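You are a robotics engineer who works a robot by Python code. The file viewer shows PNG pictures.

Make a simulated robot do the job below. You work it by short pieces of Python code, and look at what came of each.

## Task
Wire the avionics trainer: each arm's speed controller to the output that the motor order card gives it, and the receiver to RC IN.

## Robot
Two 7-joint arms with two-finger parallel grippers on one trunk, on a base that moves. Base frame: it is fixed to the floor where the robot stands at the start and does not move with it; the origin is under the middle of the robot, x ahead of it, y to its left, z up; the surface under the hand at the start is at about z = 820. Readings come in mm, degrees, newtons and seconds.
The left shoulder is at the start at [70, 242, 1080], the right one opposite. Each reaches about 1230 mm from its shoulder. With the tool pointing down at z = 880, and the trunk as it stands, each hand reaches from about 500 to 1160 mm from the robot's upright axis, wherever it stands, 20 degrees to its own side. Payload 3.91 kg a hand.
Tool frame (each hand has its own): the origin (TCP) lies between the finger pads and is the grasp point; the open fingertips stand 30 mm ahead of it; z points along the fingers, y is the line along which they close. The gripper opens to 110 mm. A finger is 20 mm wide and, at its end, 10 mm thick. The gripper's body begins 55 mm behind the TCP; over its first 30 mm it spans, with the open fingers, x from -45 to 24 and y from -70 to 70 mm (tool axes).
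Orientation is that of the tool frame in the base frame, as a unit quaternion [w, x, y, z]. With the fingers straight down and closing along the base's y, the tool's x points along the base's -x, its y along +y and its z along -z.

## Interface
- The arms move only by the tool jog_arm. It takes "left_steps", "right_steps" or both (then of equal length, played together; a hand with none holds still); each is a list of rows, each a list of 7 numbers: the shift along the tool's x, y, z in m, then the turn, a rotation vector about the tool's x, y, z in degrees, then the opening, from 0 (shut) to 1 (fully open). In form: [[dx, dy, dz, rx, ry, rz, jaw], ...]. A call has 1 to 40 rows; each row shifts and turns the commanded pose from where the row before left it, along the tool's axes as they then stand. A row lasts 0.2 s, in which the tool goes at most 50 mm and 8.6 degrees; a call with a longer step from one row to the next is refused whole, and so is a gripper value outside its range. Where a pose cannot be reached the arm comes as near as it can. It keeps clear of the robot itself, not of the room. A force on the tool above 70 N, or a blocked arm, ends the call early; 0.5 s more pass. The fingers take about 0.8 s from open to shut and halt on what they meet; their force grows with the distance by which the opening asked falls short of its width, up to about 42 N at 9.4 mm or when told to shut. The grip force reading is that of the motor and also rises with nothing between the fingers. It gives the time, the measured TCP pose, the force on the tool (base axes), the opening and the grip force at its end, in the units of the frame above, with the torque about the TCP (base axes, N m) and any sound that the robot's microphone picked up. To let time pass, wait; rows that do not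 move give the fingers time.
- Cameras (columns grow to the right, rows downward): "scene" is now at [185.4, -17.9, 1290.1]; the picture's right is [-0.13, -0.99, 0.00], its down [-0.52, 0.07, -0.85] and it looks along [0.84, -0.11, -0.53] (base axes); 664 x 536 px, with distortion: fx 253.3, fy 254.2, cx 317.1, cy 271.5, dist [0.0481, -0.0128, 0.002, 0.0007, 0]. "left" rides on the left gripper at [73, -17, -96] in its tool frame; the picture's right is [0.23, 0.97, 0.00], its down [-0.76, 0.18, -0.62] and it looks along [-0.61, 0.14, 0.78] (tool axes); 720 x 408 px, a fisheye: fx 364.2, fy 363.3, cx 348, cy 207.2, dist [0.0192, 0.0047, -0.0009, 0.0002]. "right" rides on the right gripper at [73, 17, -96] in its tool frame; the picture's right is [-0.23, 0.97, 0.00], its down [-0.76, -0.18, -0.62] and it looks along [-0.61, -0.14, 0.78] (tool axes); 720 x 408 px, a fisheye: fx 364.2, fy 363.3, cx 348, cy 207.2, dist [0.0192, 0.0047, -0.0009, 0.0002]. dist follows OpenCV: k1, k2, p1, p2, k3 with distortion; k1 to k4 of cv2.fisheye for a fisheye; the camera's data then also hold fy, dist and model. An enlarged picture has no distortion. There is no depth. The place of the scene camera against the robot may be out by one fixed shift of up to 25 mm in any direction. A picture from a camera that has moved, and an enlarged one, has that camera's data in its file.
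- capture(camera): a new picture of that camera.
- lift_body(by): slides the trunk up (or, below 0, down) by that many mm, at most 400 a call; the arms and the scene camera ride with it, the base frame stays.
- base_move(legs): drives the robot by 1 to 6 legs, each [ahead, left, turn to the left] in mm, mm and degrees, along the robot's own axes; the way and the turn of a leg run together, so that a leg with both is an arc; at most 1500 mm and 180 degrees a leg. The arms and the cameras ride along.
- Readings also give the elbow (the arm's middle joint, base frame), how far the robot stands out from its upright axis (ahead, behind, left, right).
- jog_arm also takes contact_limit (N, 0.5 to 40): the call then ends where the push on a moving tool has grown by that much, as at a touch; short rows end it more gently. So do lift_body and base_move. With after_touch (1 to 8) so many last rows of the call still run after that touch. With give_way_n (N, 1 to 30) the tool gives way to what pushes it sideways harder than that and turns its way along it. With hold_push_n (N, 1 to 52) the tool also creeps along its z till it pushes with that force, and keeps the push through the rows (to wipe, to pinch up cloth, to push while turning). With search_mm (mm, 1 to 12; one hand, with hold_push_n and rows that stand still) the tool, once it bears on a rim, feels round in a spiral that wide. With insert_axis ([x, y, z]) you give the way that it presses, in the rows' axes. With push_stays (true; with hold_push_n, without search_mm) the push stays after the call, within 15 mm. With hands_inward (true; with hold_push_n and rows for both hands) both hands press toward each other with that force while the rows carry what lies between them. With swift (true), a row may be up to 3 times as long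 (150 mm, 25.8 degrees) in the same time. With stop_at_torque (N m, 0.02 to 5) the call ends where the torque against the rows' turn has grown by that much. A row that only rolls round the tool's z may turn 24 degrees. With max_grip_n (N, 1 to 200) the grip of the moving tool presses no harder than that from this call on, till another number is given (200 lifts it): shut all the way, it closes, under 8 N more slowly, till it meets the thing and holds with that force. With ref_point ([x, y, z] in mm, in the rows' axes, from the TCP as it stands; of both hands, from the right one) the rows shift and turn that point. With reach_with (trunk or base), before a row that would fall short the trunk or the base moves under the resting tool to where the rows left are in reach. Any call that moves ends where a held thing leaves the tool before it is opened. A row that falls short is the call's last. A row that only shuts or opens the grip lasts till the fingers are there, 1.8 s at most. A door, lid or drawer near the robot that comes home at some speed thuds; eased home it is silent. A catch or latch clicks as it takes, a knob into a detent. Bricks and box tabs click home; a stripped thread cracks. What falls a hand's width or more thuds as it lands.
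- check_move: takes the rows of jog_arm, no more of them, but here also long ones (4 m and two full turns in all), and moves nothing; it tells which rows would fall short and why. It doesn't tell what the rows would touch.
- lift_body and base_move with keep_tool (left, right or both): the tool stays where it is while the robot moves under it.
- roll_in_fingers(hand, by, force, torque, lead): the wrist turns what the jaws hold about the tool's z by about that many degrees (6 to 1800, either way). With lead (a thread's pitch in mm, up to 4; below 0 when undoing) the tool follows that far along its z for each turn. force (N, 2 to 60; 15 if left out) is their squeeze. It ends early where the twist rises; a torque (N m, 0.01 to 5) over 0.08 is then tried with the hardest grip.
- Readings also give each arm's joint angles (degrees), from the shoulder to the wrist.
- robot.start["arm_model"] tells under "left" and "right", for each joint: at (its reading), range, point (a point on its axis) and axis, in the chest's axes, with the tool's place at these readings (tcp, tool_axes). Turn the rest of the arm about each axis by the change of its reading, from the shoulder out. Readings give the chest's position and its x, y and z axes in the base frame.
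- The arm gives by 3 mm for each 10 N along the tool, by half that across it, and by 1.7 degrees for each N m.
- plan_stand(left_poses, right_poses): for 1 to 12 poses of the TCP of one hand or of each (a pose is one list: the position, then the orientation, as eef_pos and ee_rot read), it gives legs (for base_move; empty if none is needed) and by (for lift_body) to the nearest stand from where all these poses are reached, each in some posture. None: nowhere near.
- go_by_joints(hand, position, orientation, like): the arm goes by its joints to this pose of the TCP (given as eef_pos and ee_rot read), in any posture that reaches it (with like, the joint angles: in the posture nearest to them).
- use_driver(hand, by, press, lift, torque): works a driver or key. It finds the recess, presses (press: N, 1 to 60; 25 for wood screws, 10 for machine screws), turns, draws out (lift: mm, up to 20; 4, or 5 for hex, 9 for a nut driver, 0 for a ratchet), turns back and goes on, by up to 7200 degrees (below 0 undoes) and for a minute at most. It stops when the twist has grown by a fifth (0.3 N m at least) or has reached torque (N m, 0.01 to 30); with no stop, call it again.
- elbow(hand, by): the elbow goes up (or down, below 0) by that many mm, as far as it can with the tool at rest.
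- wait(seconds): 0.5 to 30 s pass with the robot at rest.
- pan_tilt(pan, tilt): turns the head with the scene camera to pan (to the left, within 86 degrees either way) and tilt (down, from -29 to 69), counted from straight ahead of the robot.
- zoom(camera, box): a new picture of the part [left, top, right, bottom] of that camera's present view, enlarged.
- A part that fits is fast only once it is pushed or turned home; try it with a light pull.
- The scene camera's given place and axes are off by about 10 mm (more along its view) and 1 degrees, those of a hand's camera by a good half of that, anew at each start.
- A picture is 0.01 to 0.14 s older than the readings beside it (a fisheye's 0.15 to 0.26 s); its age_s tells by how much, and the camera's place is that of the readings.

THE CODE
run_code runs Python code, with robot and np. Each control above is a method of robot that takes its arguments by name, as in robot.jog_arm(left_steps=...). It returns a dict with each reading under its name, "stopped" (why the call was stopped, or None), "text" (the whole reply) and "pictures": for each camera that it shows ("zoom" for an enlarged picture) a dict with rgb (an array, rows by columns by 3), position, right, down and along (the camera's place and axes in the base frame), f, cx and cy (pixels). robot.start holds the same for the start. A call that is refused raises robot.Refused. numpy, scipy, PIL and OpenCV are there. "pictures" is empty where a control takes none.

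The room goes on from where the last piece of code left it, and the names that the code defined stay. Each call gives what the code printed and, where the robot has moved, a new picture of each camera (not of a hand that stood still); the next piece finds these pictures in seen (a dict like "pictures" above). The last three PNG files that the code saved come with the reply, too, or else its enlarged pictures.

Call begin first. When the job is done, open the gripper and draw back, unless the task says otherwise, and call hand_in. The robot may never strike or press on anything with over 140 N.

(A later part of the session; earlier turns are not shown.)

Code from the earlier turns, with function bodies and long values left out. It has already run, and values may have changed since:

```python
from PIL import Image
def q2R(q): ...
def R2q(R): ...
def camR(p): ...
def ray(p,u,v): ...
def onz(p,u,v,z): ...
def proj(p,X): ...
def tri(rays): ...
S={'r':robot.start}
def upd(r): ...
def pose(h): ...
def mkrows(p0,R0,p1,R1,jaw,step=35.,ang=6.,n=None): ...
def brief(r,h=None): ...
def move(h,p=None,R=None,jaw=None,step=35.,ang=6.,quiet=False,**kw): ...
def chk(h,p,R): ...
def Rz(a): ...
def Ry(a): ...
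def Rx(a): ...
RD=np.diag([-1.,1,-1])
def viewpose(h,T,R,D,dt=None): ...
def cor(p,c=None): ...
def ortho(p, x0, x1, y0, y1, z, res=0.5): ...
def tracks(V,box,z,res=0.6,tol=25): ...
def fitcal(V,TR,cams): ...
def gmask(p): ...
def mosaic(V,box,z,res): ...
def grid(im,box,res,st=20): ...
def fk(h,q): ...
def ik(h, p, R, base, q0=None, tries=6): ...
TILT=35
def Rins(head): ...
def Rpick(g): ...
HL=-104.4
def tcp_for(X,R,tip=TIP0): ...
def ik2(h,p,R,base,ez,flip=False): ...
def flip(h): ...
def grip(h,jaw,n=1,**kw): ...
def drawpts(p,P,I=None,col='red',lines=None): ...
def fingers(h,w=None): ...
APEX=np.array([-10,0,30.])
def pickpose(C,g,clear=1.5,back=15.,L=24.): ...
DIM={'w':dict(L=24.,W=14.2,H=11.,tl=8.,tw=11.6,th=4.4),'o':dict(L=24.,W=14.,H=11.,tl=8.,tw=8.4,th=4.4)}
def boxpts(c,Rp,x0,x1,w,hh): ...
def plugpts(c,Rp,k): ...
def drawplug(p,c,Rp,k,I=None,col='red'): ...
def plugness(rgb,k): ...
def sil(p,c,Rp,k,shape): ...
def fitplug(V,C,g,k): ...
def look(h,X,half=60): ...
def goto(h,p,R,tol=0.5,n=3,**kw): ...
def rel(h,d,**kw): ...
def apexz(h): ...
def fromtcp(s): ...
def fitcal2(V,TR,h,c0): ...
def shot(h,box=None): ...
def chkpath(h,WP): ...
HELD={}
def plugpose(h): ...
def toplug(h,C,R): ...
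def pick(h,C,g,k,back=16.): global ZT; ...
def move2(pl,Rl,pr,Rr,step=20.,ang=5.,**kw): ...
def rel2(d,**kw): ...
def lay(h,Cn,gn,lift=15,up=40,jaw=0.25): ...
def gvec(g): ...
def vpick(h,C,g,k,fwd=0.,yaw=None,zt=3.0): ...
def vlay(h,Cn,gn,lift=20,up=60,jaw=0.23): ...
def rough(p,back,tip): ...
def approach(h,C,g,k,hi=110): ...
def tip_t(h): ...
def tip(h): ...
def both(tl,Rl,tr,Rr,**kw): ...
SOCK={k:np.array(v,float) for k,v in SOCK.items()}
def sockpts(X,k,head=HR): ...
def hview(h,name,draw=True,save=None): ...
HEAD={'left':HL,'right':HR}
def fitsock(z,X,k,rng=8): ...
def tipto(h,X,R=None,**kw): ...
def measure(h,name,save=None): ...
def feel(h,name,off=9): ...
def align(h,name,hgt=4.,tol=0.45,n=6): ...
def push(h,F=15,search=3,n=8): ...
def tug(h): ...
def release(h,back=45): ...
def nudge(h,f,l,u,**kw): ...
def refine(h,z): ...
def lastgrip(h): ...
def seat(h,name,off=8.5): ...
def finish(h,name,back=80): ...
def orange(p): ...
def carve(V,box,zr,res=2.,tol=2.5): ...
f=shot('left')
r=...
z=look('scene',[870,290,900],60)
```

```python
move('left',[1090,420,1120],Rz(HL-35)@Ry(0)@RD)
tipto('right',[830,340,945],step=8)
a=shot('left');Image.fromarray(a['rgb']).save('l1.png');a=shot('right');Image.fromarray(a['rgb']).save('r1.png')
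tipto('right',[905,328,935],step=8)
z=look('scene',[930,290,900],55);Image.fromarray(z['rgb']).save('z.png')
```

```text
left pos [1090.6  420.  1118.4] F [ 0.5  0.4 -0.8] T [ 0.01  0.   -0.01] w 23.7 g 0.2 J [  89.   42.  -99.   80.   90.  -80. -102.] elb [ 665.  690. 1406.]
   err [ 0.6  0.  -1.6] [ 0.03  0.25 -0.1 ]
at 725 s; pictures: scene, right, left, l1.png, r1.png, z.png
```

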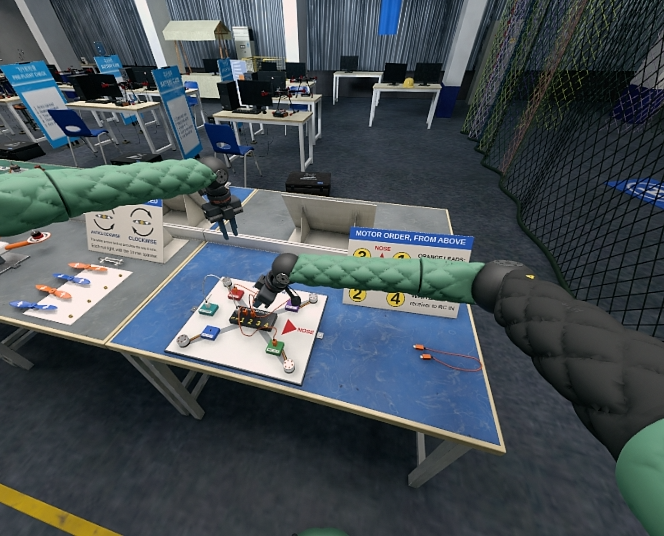

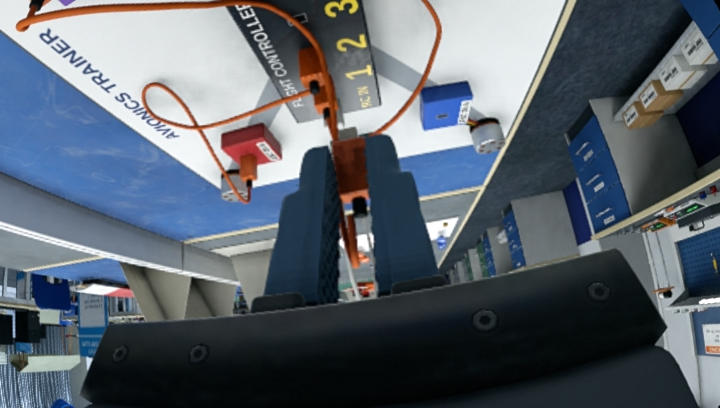

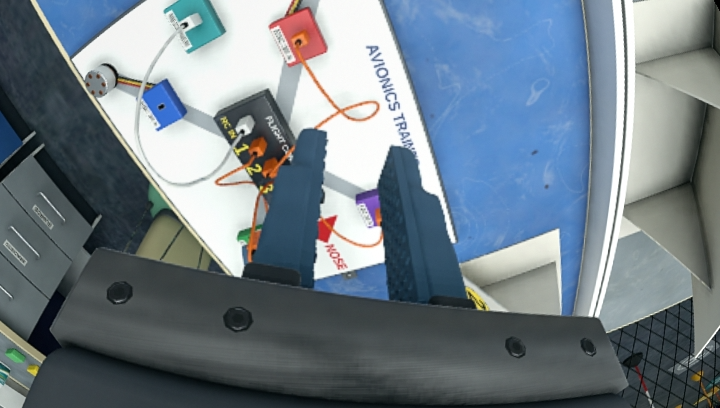

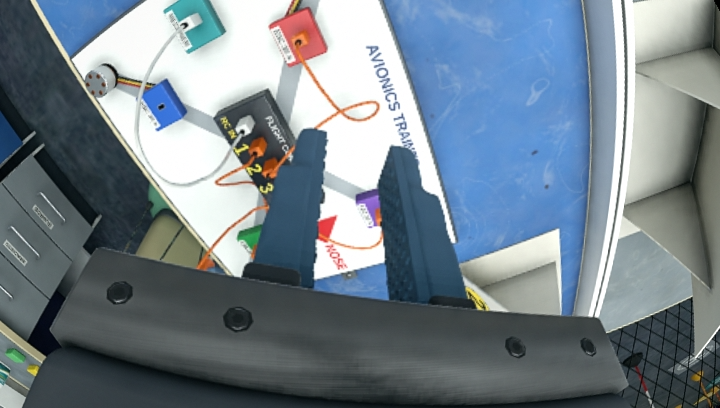

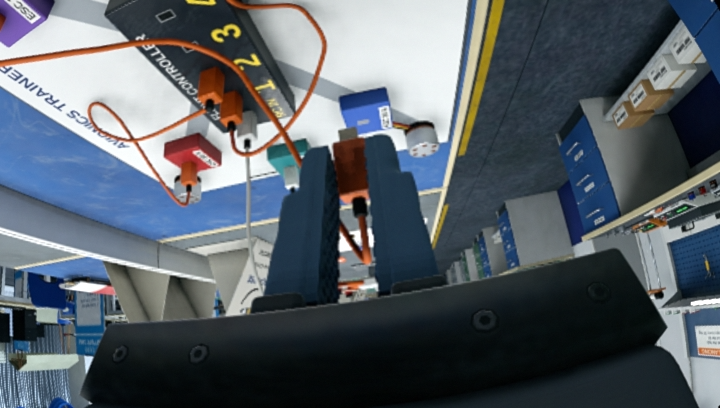

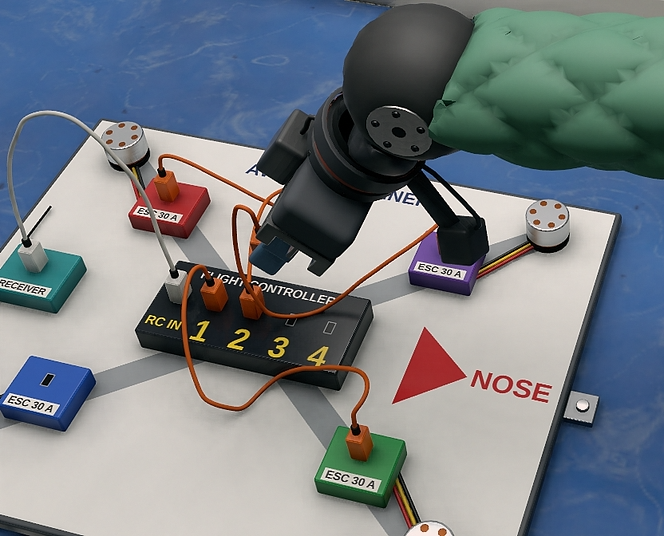

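```python
tipto('right',[915,300,950],step=8)
tipto('right',[975,290,945],step=8)
a=shot('right');Image.fromarray(a['rgb']).save('r1.png')
r=tipto('right',[975,290,880],step=5,contact_limit=3)
a=shot('right');Image.fromarray(a['rgb']).save('r2.png')
z=look('scene',[950,290,880],50);Image.fromarray(z['rgb']).save('z.png')
```

```text
at 732 s; pictures: scene, right, r1.png, r2.png, z.png
```

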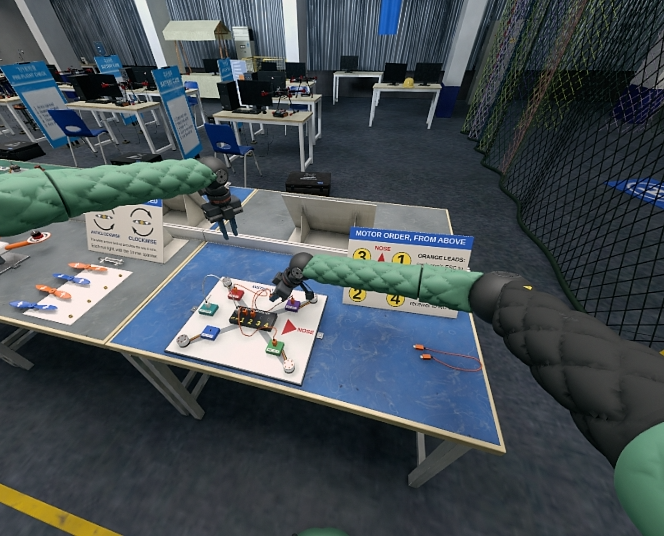

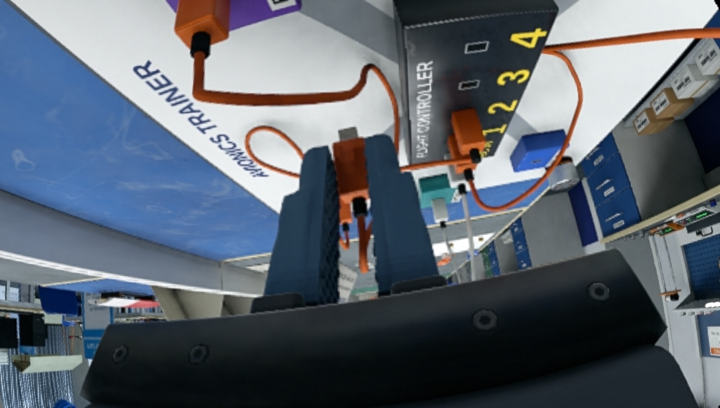

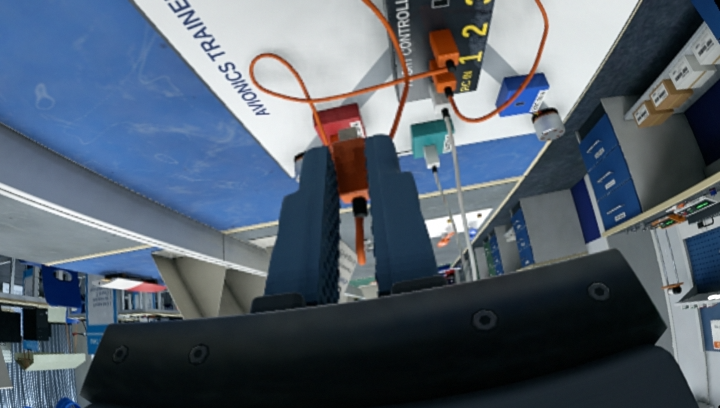

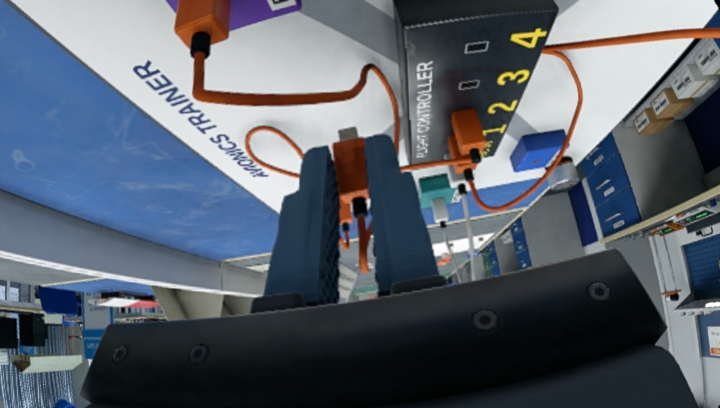

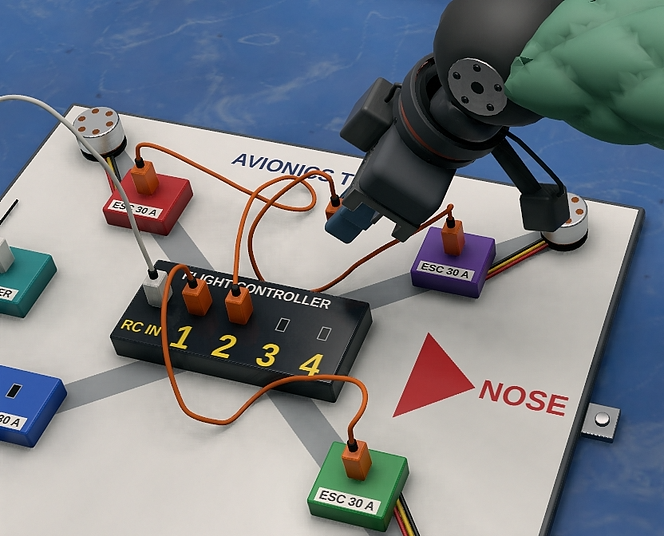

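```python
SOCK['3']=np.array([919.8,326.5,853.0])
r=tipto('right',[917,305,872],step=5,contact_limit=3)
r=tipto('right',SOCK['3']+[0,0,12],step=5,contact_limit=3)
X,yaw,sc=measure('right','3')
z=look('scene',[950,310,880],45);Image.fromarray(z['rgb']).save('z.png')
```

```text
right 3 socket [919.61 329.53 853.  ] yaw 75.6 score 0.54 socket-tip (fwd,left,up) [  3.32   1.99 -12.14]
at 736 s; pictures: scene, right, right.png, z.png
```

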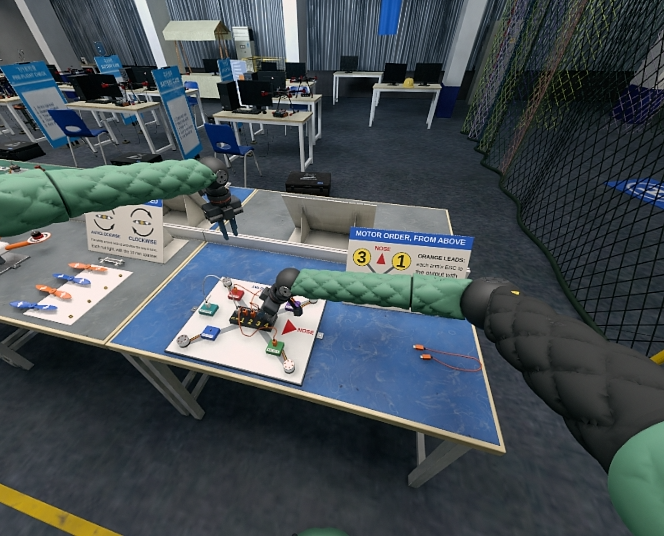

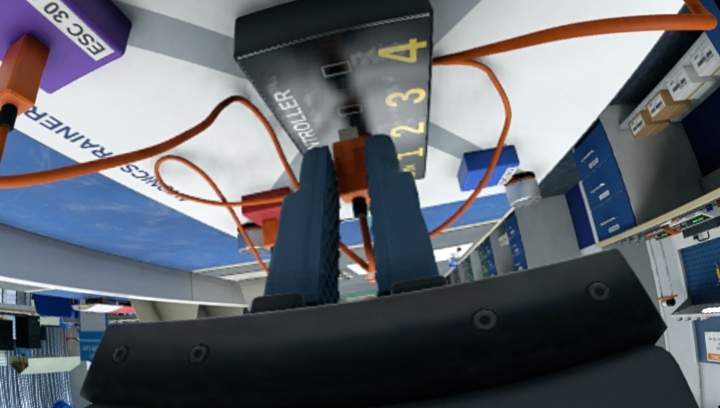

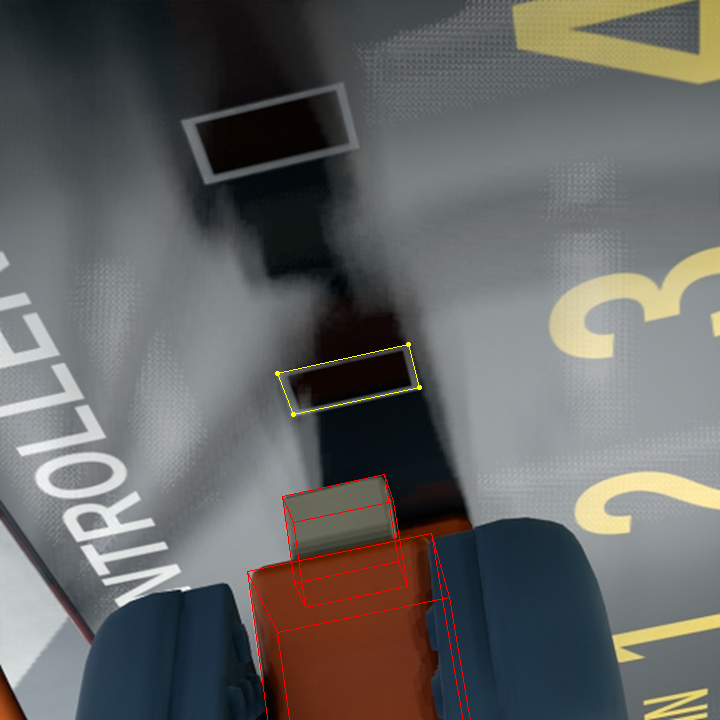

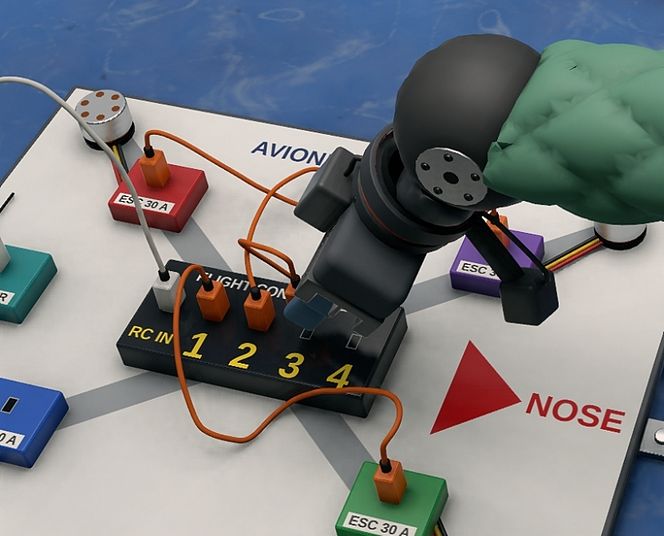

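```python
def seat(h,name,off=8.5):
    X,yaw,sc=measure(h,name)
    if sc<0.35: print('socket not seen');return False
    p,R=pose(h);move(h,p+(X+gvec(HEAD[h])*off+[0,0,6]-tip(h)),Rins(HEAD[h]),step=5,quiet=True)
    r=rel(h,[0,0,-13],step=0.7,contact_limit=2.5,quiet=True)
    if not r['stopped']: print('no touch');return False
    t=tip(h);print('tip at touch',t)
    if abs(t[2]-SOCK[name][2])>3.5: print('odd height');return False
    SOCK[name][2]=t[2]
    X,yaw,sc=measure(h,name)
    if sc<0.35: print('socket not seen');return False
    SOCK[name]=X;e=X-t-gvec(HEAD[h])*0.6
    rel(h,[0,0,2.5],quiet=True);rel(h,[e[0],e[1],0],step=3,quiet=True)
    r=rel(h,[0,0,-7],step=0.6,contact_limit=4,quiet=True)
    print('tip-socket',tip(h)-X);hview(h,name,draw=False,save='in.png');return True
seat('right','3',off=7.5)
```

```text
right 3 socket [919.61 329.52 853.  ] yaw 75.7 score 0.54 socket-tip (fwd,left,up) [  3.32   1.99 -12.14]
right pos [917.6 318.  894.7] F [-0.4  0.5 -0.4] T [ 0.   -0.03 -0.01] w 12.9 g 42.4 J [ 60.  17. -90.  86.  64. -45.  -4.] elb [ 704. -247. 1162.]
STOPPED stopped in row 11 (right hand): the force on the tool changed by as much as was asked; the commanded pose now lies on the row's line, as far along as the tool got
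   err [0.9 1.1 7.9] [0. 0. 0.]
tip at touch [922.38 337.74 853.59]
right 3 socket [919.48 326.12 853.59] yaw 75.4 score 0.74 socket-tip (fwd,left,up) [-11.98  -0.08   0.  ]
right pos [913.9 306.8 894.6] F [-1.4  0.4 -0.3] T [0.01 0.06 0.04] w 12.9 g 41.8 J [ 60.  18. -90.  88.  64. -45.  -4.] elb [ 698. -259. 1160.]
STOPPED stopped in row 11 (right hand): the force on the tool changed by as much as was asked; the commanded pose now lies on the row's line, as far along as the tool got
   err [0.4 0.9 4.3] [0.09 0.07 0.03]
tip-socket [-0.84  0.59 -0.02]
at 744 s; pictures: scene, right, right.png, in.png
```

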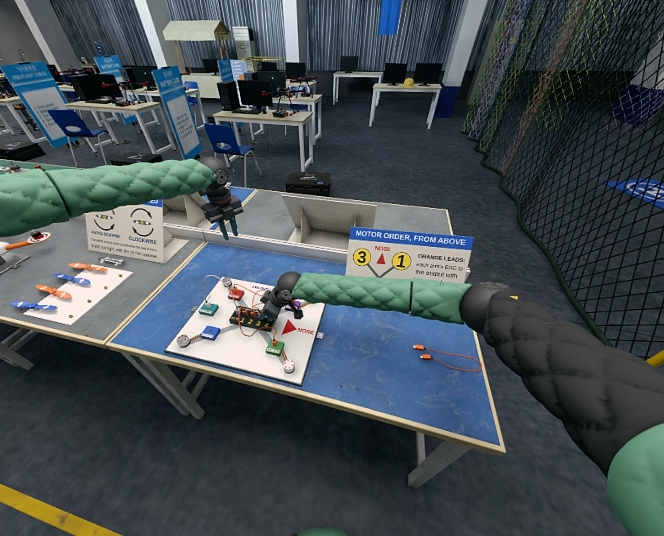

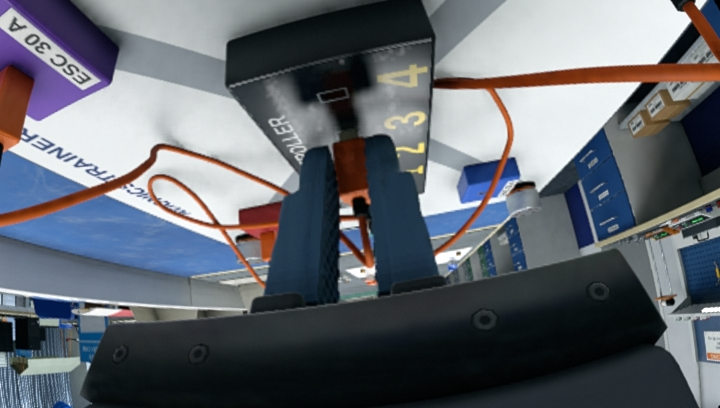

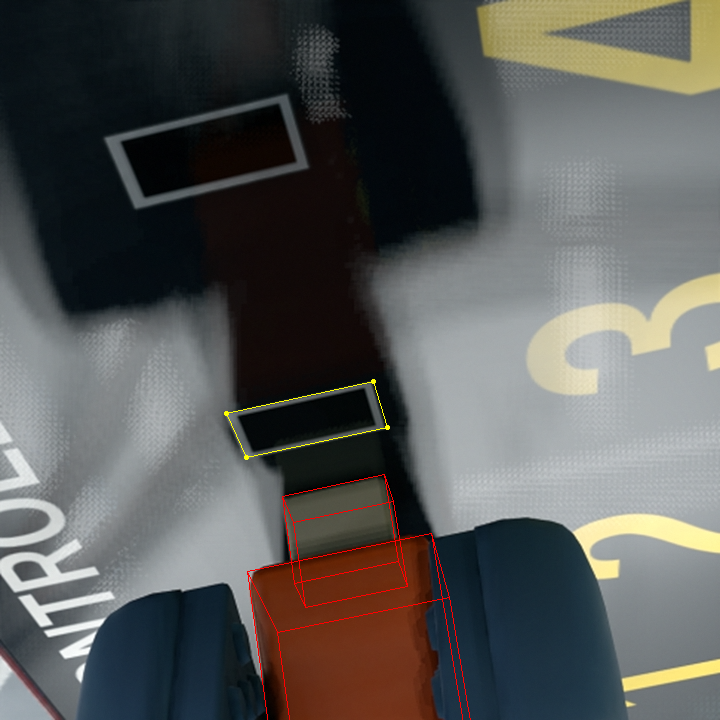

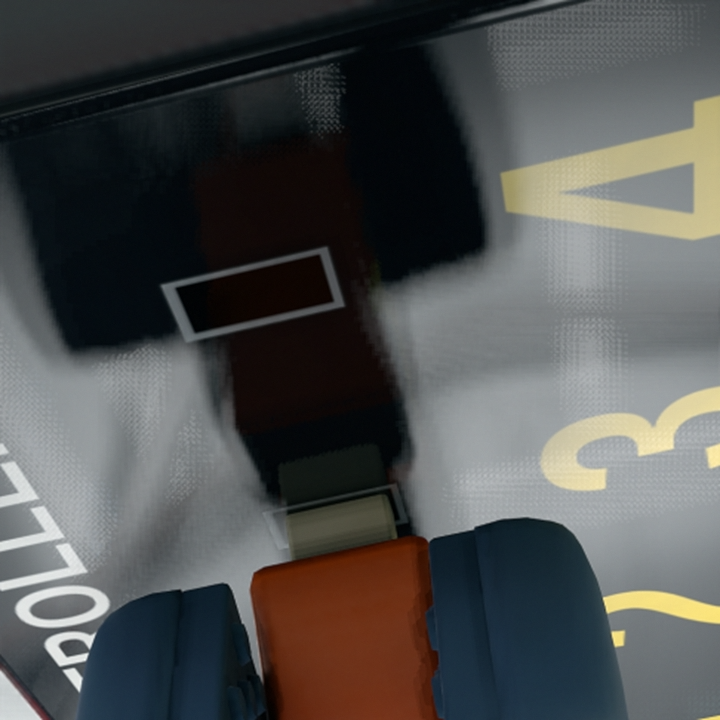

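```python
if finish('right','3',back=110):
    rel('right',[-20,-40,80])
z=look('scene',[930,330,880],55);Image.fromarray(z['rgb']).save('z.png')
```

```text
["right joints allow a turn about the tool's z of: [210.0, -330.0]", 'the right tool went since the first touch: [-0.2, -0.5, -5.3]', 'heard: snap', 'stopped in row 8 (right hand): it sank and bears again, or is held from two sides; the commanded pose is now the measured one']
right pos [912.9 305.  887.9] F [-1.7  1.2 -0.6] T [0.04 0.06 0.01] w 12.9 g 42.2 J [ 59.  18. -89.  88.  63. -44.  -4.] elb [ 694. -263. 1153.]
STOPPED stopped in row 8 (right hand): it sank and bears again, or is held from two sides; the commanded pose is now the measured one
  >> heard: snap
depth [-1.27 -0.49 -6.29]
right pos [912.8 305.  887.9] F [-1.9 -0.3 -1.1] T [-0.05  0.07  0.02] w 12.9 g 41.6 J [ 59.  18. -89.  88.  63. -44.  -4.] elb [ 694. -263. 1153.]
STOPPED stopped in row 5 (right hand): the force on the tool changed by as much as was asked; the commanded pose now lies on the row's line, as far along as the tool got
   err [-0.1  0.  -3. ] [0. 0. 0.]
tug: held [-0.1  0.   0. ]
right pos [895.7 241.9 975.7] F [-0.2  0.7  1. ] T [-0.02 -0.02  0.01] w 23.5 g 0.0 J [ 63.  27. -87. 100.  65. -49.  -1.] elb [ 687. -339. 1193.]
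   err [-0.46  0.17 -0.93] [0. 0. 0.]
right pos [ 875.2  203.1 1057.1] F [-0.3 -0.6  0.3] T [0.01 0.   0.03] w 23.5 g 0.0 J [ 67.  32. -84. 109.  68. -53.   2.] elb [ 684. -386. 1230.]
   err [-0.5  1.2  1.4] [-0.01 -0.05  0.15]
at 757 s; pictures: scene, right, home.png, z.png
```

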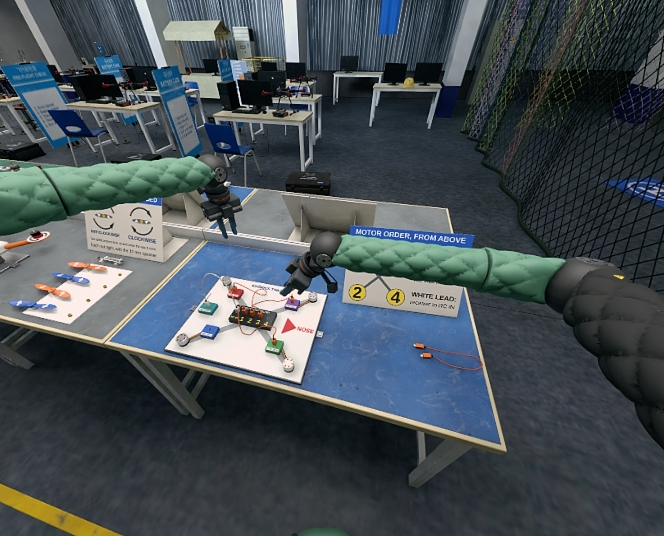

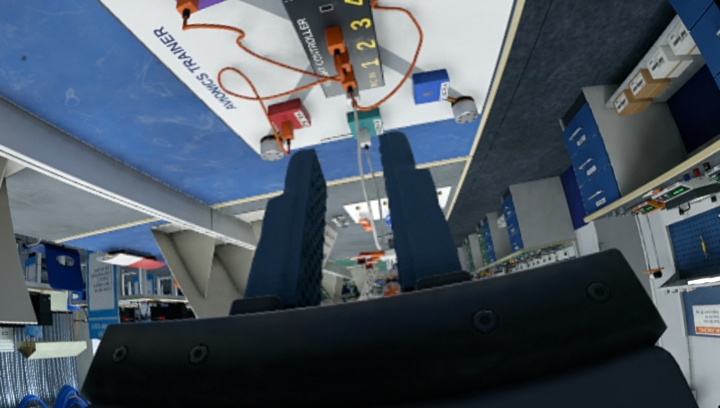

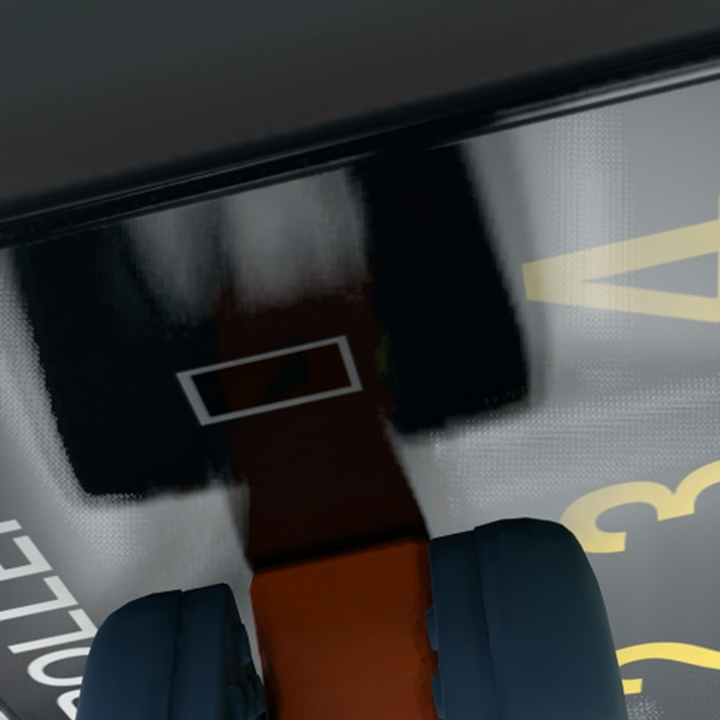

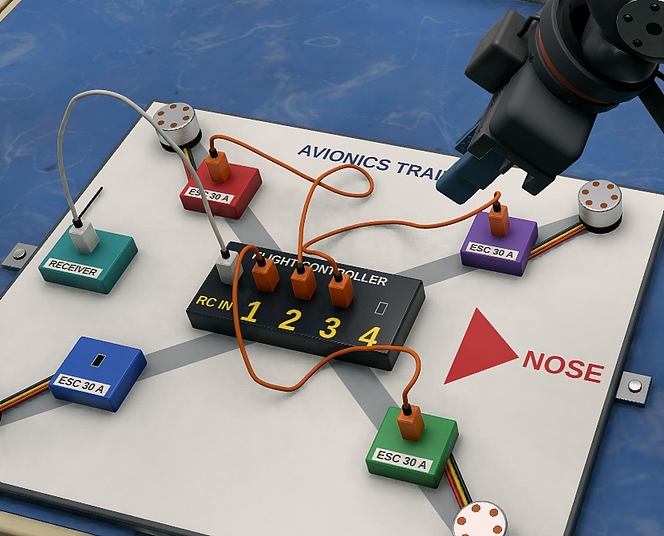

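```python
move('right',[800,-100,1060],Rz(85)@Ry(-10)@RD,jaw=0.26)
move('right',[795,-225,960],Rz(88)@RD)
f=shot('right');z=look('right',[795,-225,825],75)
C1,g1=fitplug(z,[815,-220],88,'o');C2,g2=fitplug(z,[777,-232],90,'o')
drawplug(z,C2,Rz(g2),'o',drawplug(z,C1,Rz(g1),'o')).save('z.png')
```

```text
right pos [ 800.4 -101.3 1058.5] F [ 0.1  0.2 -0.2] T [0.05 0.   0.01] w 28.8 g 0.1 J [ 74.  58. -91. 122.  78. -72. -20.] elb [ 549. -570. 1330.]
   err [ 0.4 -1.3 -1.5] [-0.03 -0.29 -0.07]
right pos [ 796.2 -225.   960.3] F [ 1.   0.3 -0.7] T [-0.02  0.    0.03] w 28.8 g 0.0 J [ 70.  64. -96. 117.  70. -72. -31.] elb [ 494. -598. 1321.]
   err [1.2 0.  0.3] [-0.08  0.24  0.06]
plug [ 811.78 -218.41   79.18] fill 0.938
plug [ 777.32 -230.66   88.91] fill 0.951
at 762 s; pictures: scene, right, z.png
```

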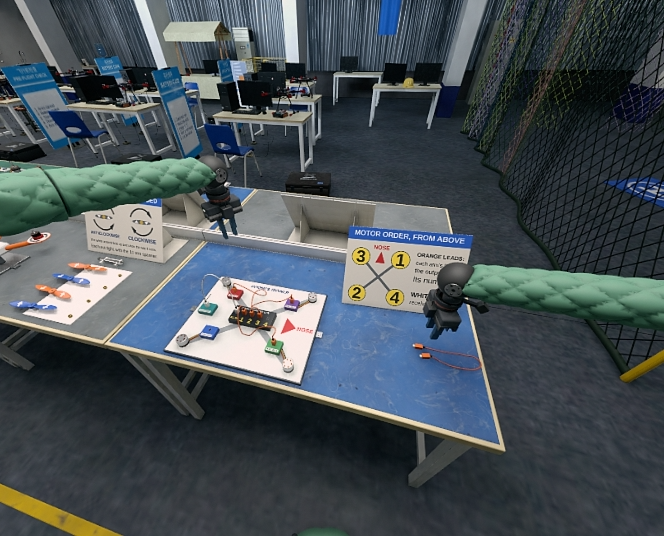

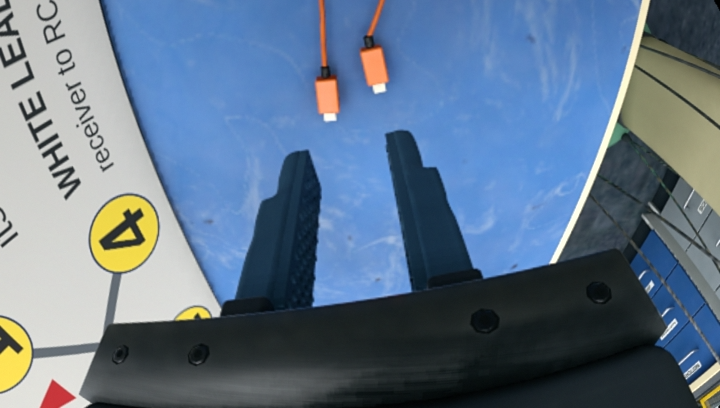

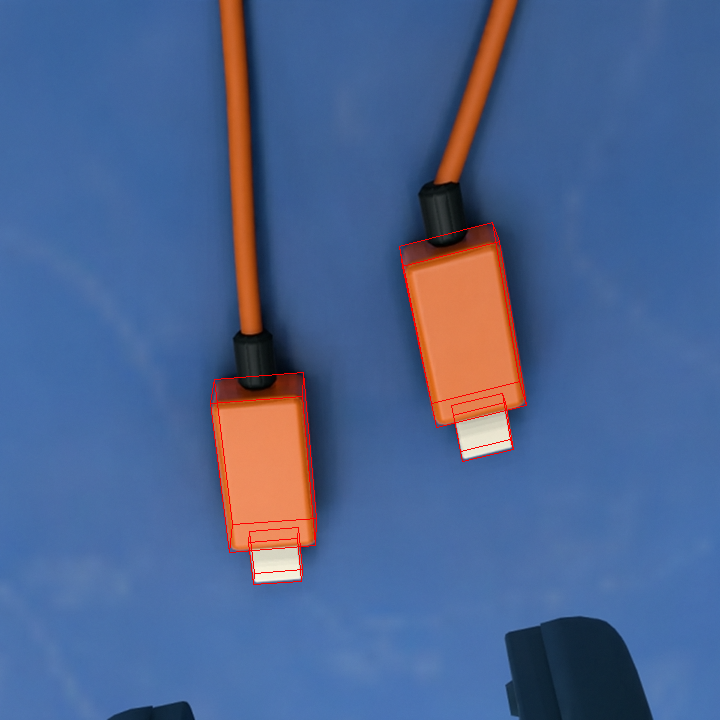

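```python
def vpick(h,C,g,k,fwd=0.,yaw=None,zt=3.0,jaw=0.26):
    R=Rz(g+180 if yaw is None else yaw)@RD
    goto(h,np.r_[C[:2],872]+gvec(g)*fwd,R,n=0,jaw=jaw)
    z=look(h,C,75);C,g2=fitplug(z,C,g,k);drawplug(z,C,Rz(g2),k).save('v.png')
    R=Rz(g2-g)@R;p=np.r_[C[:2],850+zt]+gvec(g2)*fwd
    r=move(h,p,R,step=2,contact_limit=4)
    if r['stopped']: return None
    grip(h,0.0);r=upd(robot.wait(seconds=0.5));brief(r,h)
    pp,RR=pose(h);HELD[h]=dict(c=RR.T@(C-pp)*[1,0,1],R=RR.T@Rz(g2),k=k)
    return True
if vpick('right',C1,g1,'o',yaw=g1,jaw=0.195):
    rel('right',[0,0,15],step=6)
    R=Rz(70)@RD;move('right',[845,-90,868],R,step=10)
    vlay('right',[862,-12],38,lift=12,up=100)
z=look('scene',[800,-150,830],65);Image.fromarray(z['rgb']).save('z.png')
```

```text
right pos [ 812.1 -219.9  871. ] F [ 0.7 -0.4  0.7] T [-0.04  0.02 -0.01] w 21.9 g 0.2 J [ 64.  59. -98. 109.  66. -66. -23.] elb [ 516. -574. 1280.]
   err [ 0.32 -1.49 -1.  ] [ 0.22 -0.26 -0.06]
plug [ 809.84 -218.7    78.85] fill 0.919
right pos [ 809.1 -216.3  852.9] F [ 0.1 -0.3  0.3] T [ 0.02 -0.04 -0.01] w 21.9 g 0.1 J [ 63.  58. -98. 108.  65. -66. -23.] elb [ 522. -572. 1272.]
   err [-0.74  2.4  -0.1 ] [0.1  0.23 0.12]
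right pos [ 809.3 -216.3  852.9] F [ 0.1 -0.4 -0.8] T [-0.03  0.02  0.  ] w 12.8 g 42.3 J [ 63.  58. -98. 108.  65. -66. -23.] elb [ 522. -572. 1272.]
right pos [ 808.6 -216.4  868.7] F [ 0.  -0.7  0.1] T [-0.01  0.05  0.01] w 12.8 g 42.3 J [ 64.  59. -97. 109.  66. -67. -23.] elb [ 517. -572. 1275.]
   err [-0.7 -0.1  0.8] [0. 0. 0.]
right pos [846.  -89.6 866.3] F [ 0.7  0.2 -0.2] T [-0.01 -0.06 -0.01] w 12.8 g 42.0 J [ 64.  46. -96. 105.  64. -71.  -6.] elb [ 601. -495. 1240.]
   err [ 1.   0.4 -1.7] [-0.32  0.06  0.05]
right pos [865.2 -10.1 865. ] F [-0.1 -0.4  0.2] T [-0.03  0.   -0.01] w 12.7 g 42.2 J [ 61.  39. -92. 101.  63. -75.  29.] elb [ 632. -439. 1200.]
   err [1.36 0.6  0.1 ] [ 0.02 -0.14 -0.05]
right pos [862.9 -11.1 853.6] F [ 0.4  0.9 -0.1] T [-0.02  0.02 -0.02] w 12.7 g 42.3 J [ 60.  39. -92. 101.  62. -75.  28.] elb [ 632. -438. 1198.]
STOPPED stopped in row 6 (right hand): the force on the tool changed by as much as was asked; the commanded pose now lies on the row's line, as far along as the tool got
   err [ 1.9 -1.1  3.5] [0. 0. 0.]
right pos [861.7 -10.8 953.7] F [0.2 0.  1.3] T [0.01 0.   0.05] w 25.6 g 0.1 J [ 65.  41. -89. 108.  67. -81.  30.] elb [ 634. -455. 1241.]
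   err [-1.1 -0.8  0.6] [-0.11 -0.04  0.  ]
at 778 s; pictures: scene, right, v.png, z.png
```

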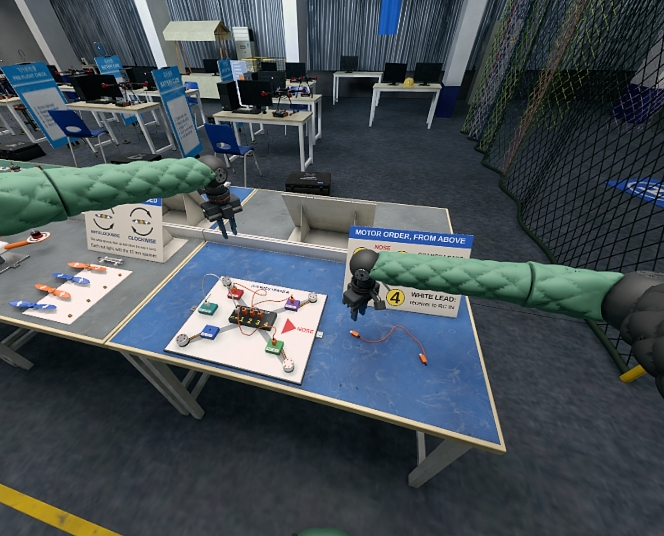

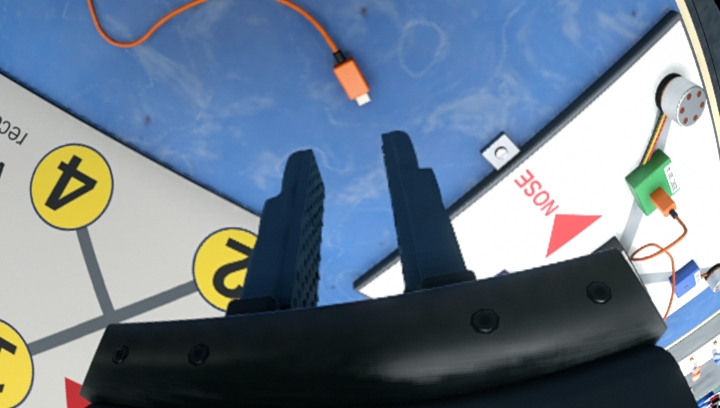

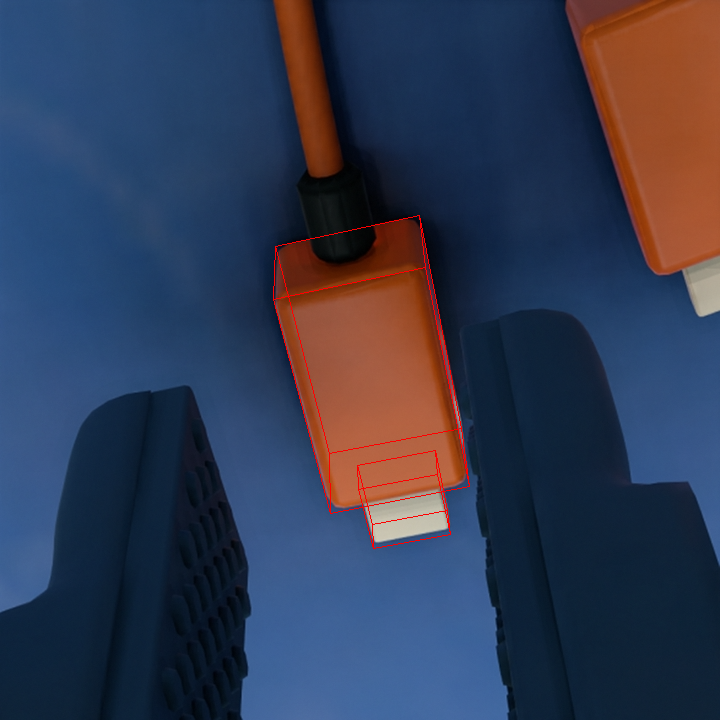

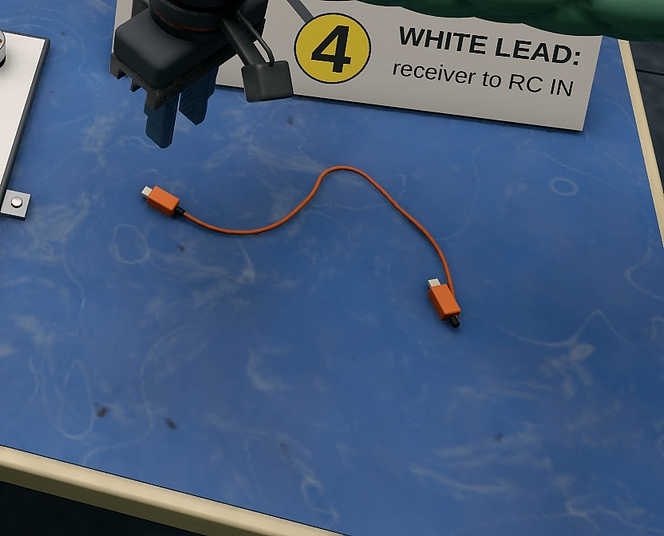

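```python
move('right',[775,-200,950],Rz(20)@RD)
f=shot('right');z=look('right',[765,-230,825],60);Image.fromarray(z['rgb']).save('z.png')
box=(700,920,-300,30);grid(ortho(cor(f),*box,823,0.4)[0],box,0.4).save('map.png')
```

```text
right pos [ 775.7 -201.   950.1] F [ 0.1 -0.3 -0.4] T [ 0.    0.04 -0.02] w 25.6 g 0.0 J [ 61.  63. -88. 119.  67. -76.  39.] elb [ 486. -595. 1284.]
   err [ 0.7 -1.   0.1] [ 0.3   0.29 -0.19]
at 780 s; pictures: scene, right, z.png, map.png
```

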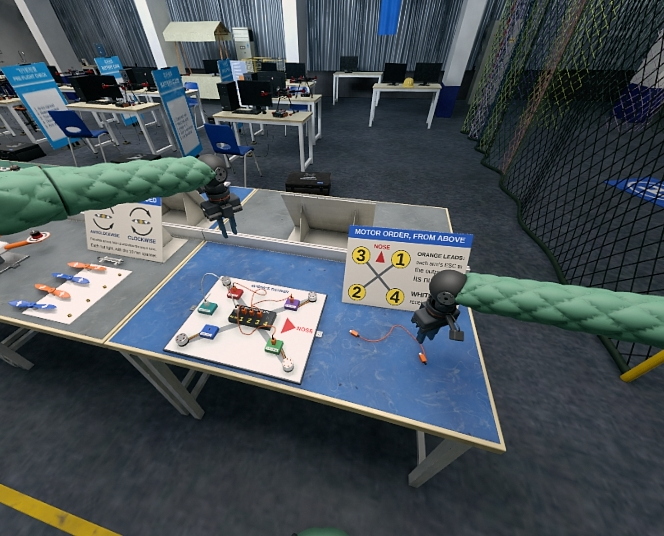

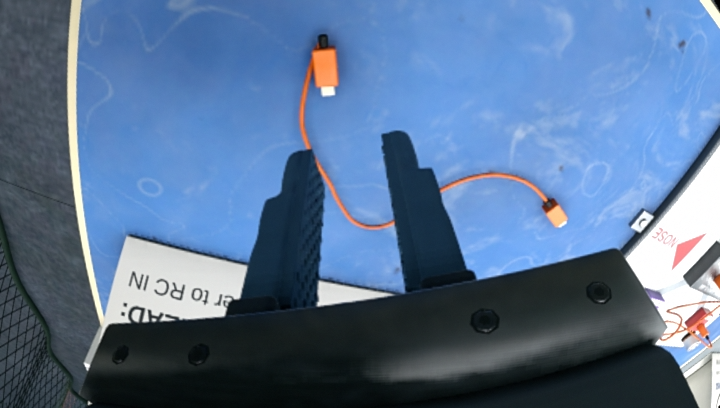

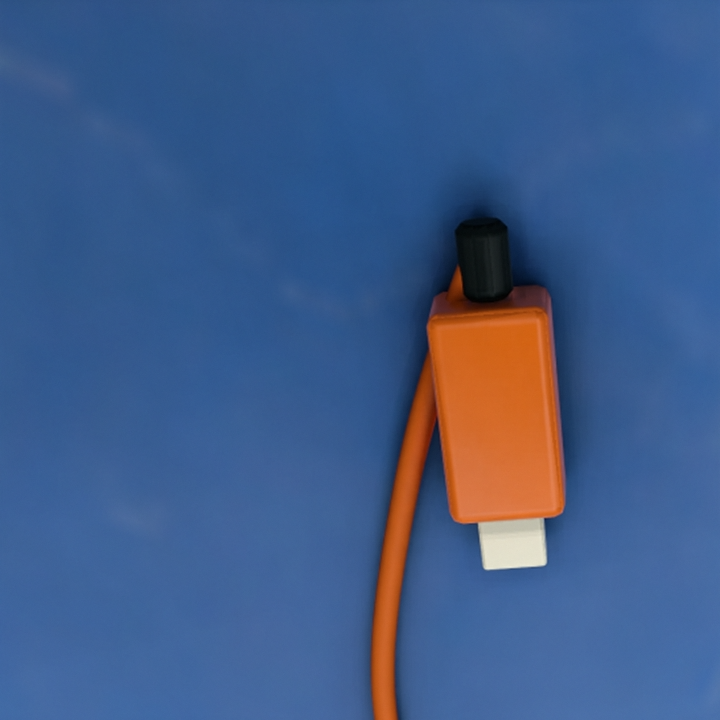

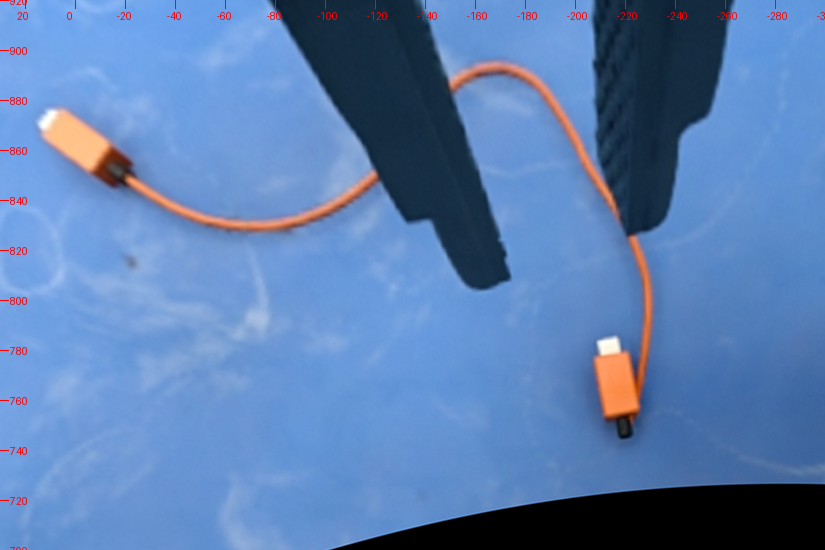

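```python
print(pose('left')); print(pose('right'))
```

```text
(array([1088.3,  419.3, 1119.2]), array([[ 0.76,  0.65, -0.  ],
       [ 0.65, -0.76,  0.  ],
       [-0.  , -0.  , -1.  ]]))
(array([ 775.7, -201. ,  950.1]), array([[-0.94, -0.34, -0.  ],
       [-0.34,  0.94,  0.01],
       [ 0.  ,  0.01, -1.  ]]))
at 780 s; pictures: none, as the robot has not moved
```

```python
from PIL import Image
f=shot('scene');Image.fromarray(f['rgb']).resize((1328,1072),Image.LANCZOS).save('s.png')
f=shot('right');Image.fromarray(f['rgb']).resize((1440,816),Image.LANCZOS).save('r.png')
z=look('right',np.array([766,-216.5,824.]),75);Image.fromarray(z['rgb']).save('z.png')
print(DIM,HEAD,APEX,TILT)
```

```text
{'w': {'L': 23.6, 'W': 14.0, 'H': 11.0, 'tl': 7.5, 'tw': 11.4, 'th': 4.4}, 'o': {'L': 23.6, 'W': 13.9, 'H': 11.0, 'tl': 7.4, 'tw': 8.0, 'th': 4.4}} {'left': -104.4, 'right': 75.6} [-10.   0.  30.] 35
at 780 s; pictures: s.png, r.png, z.png
```

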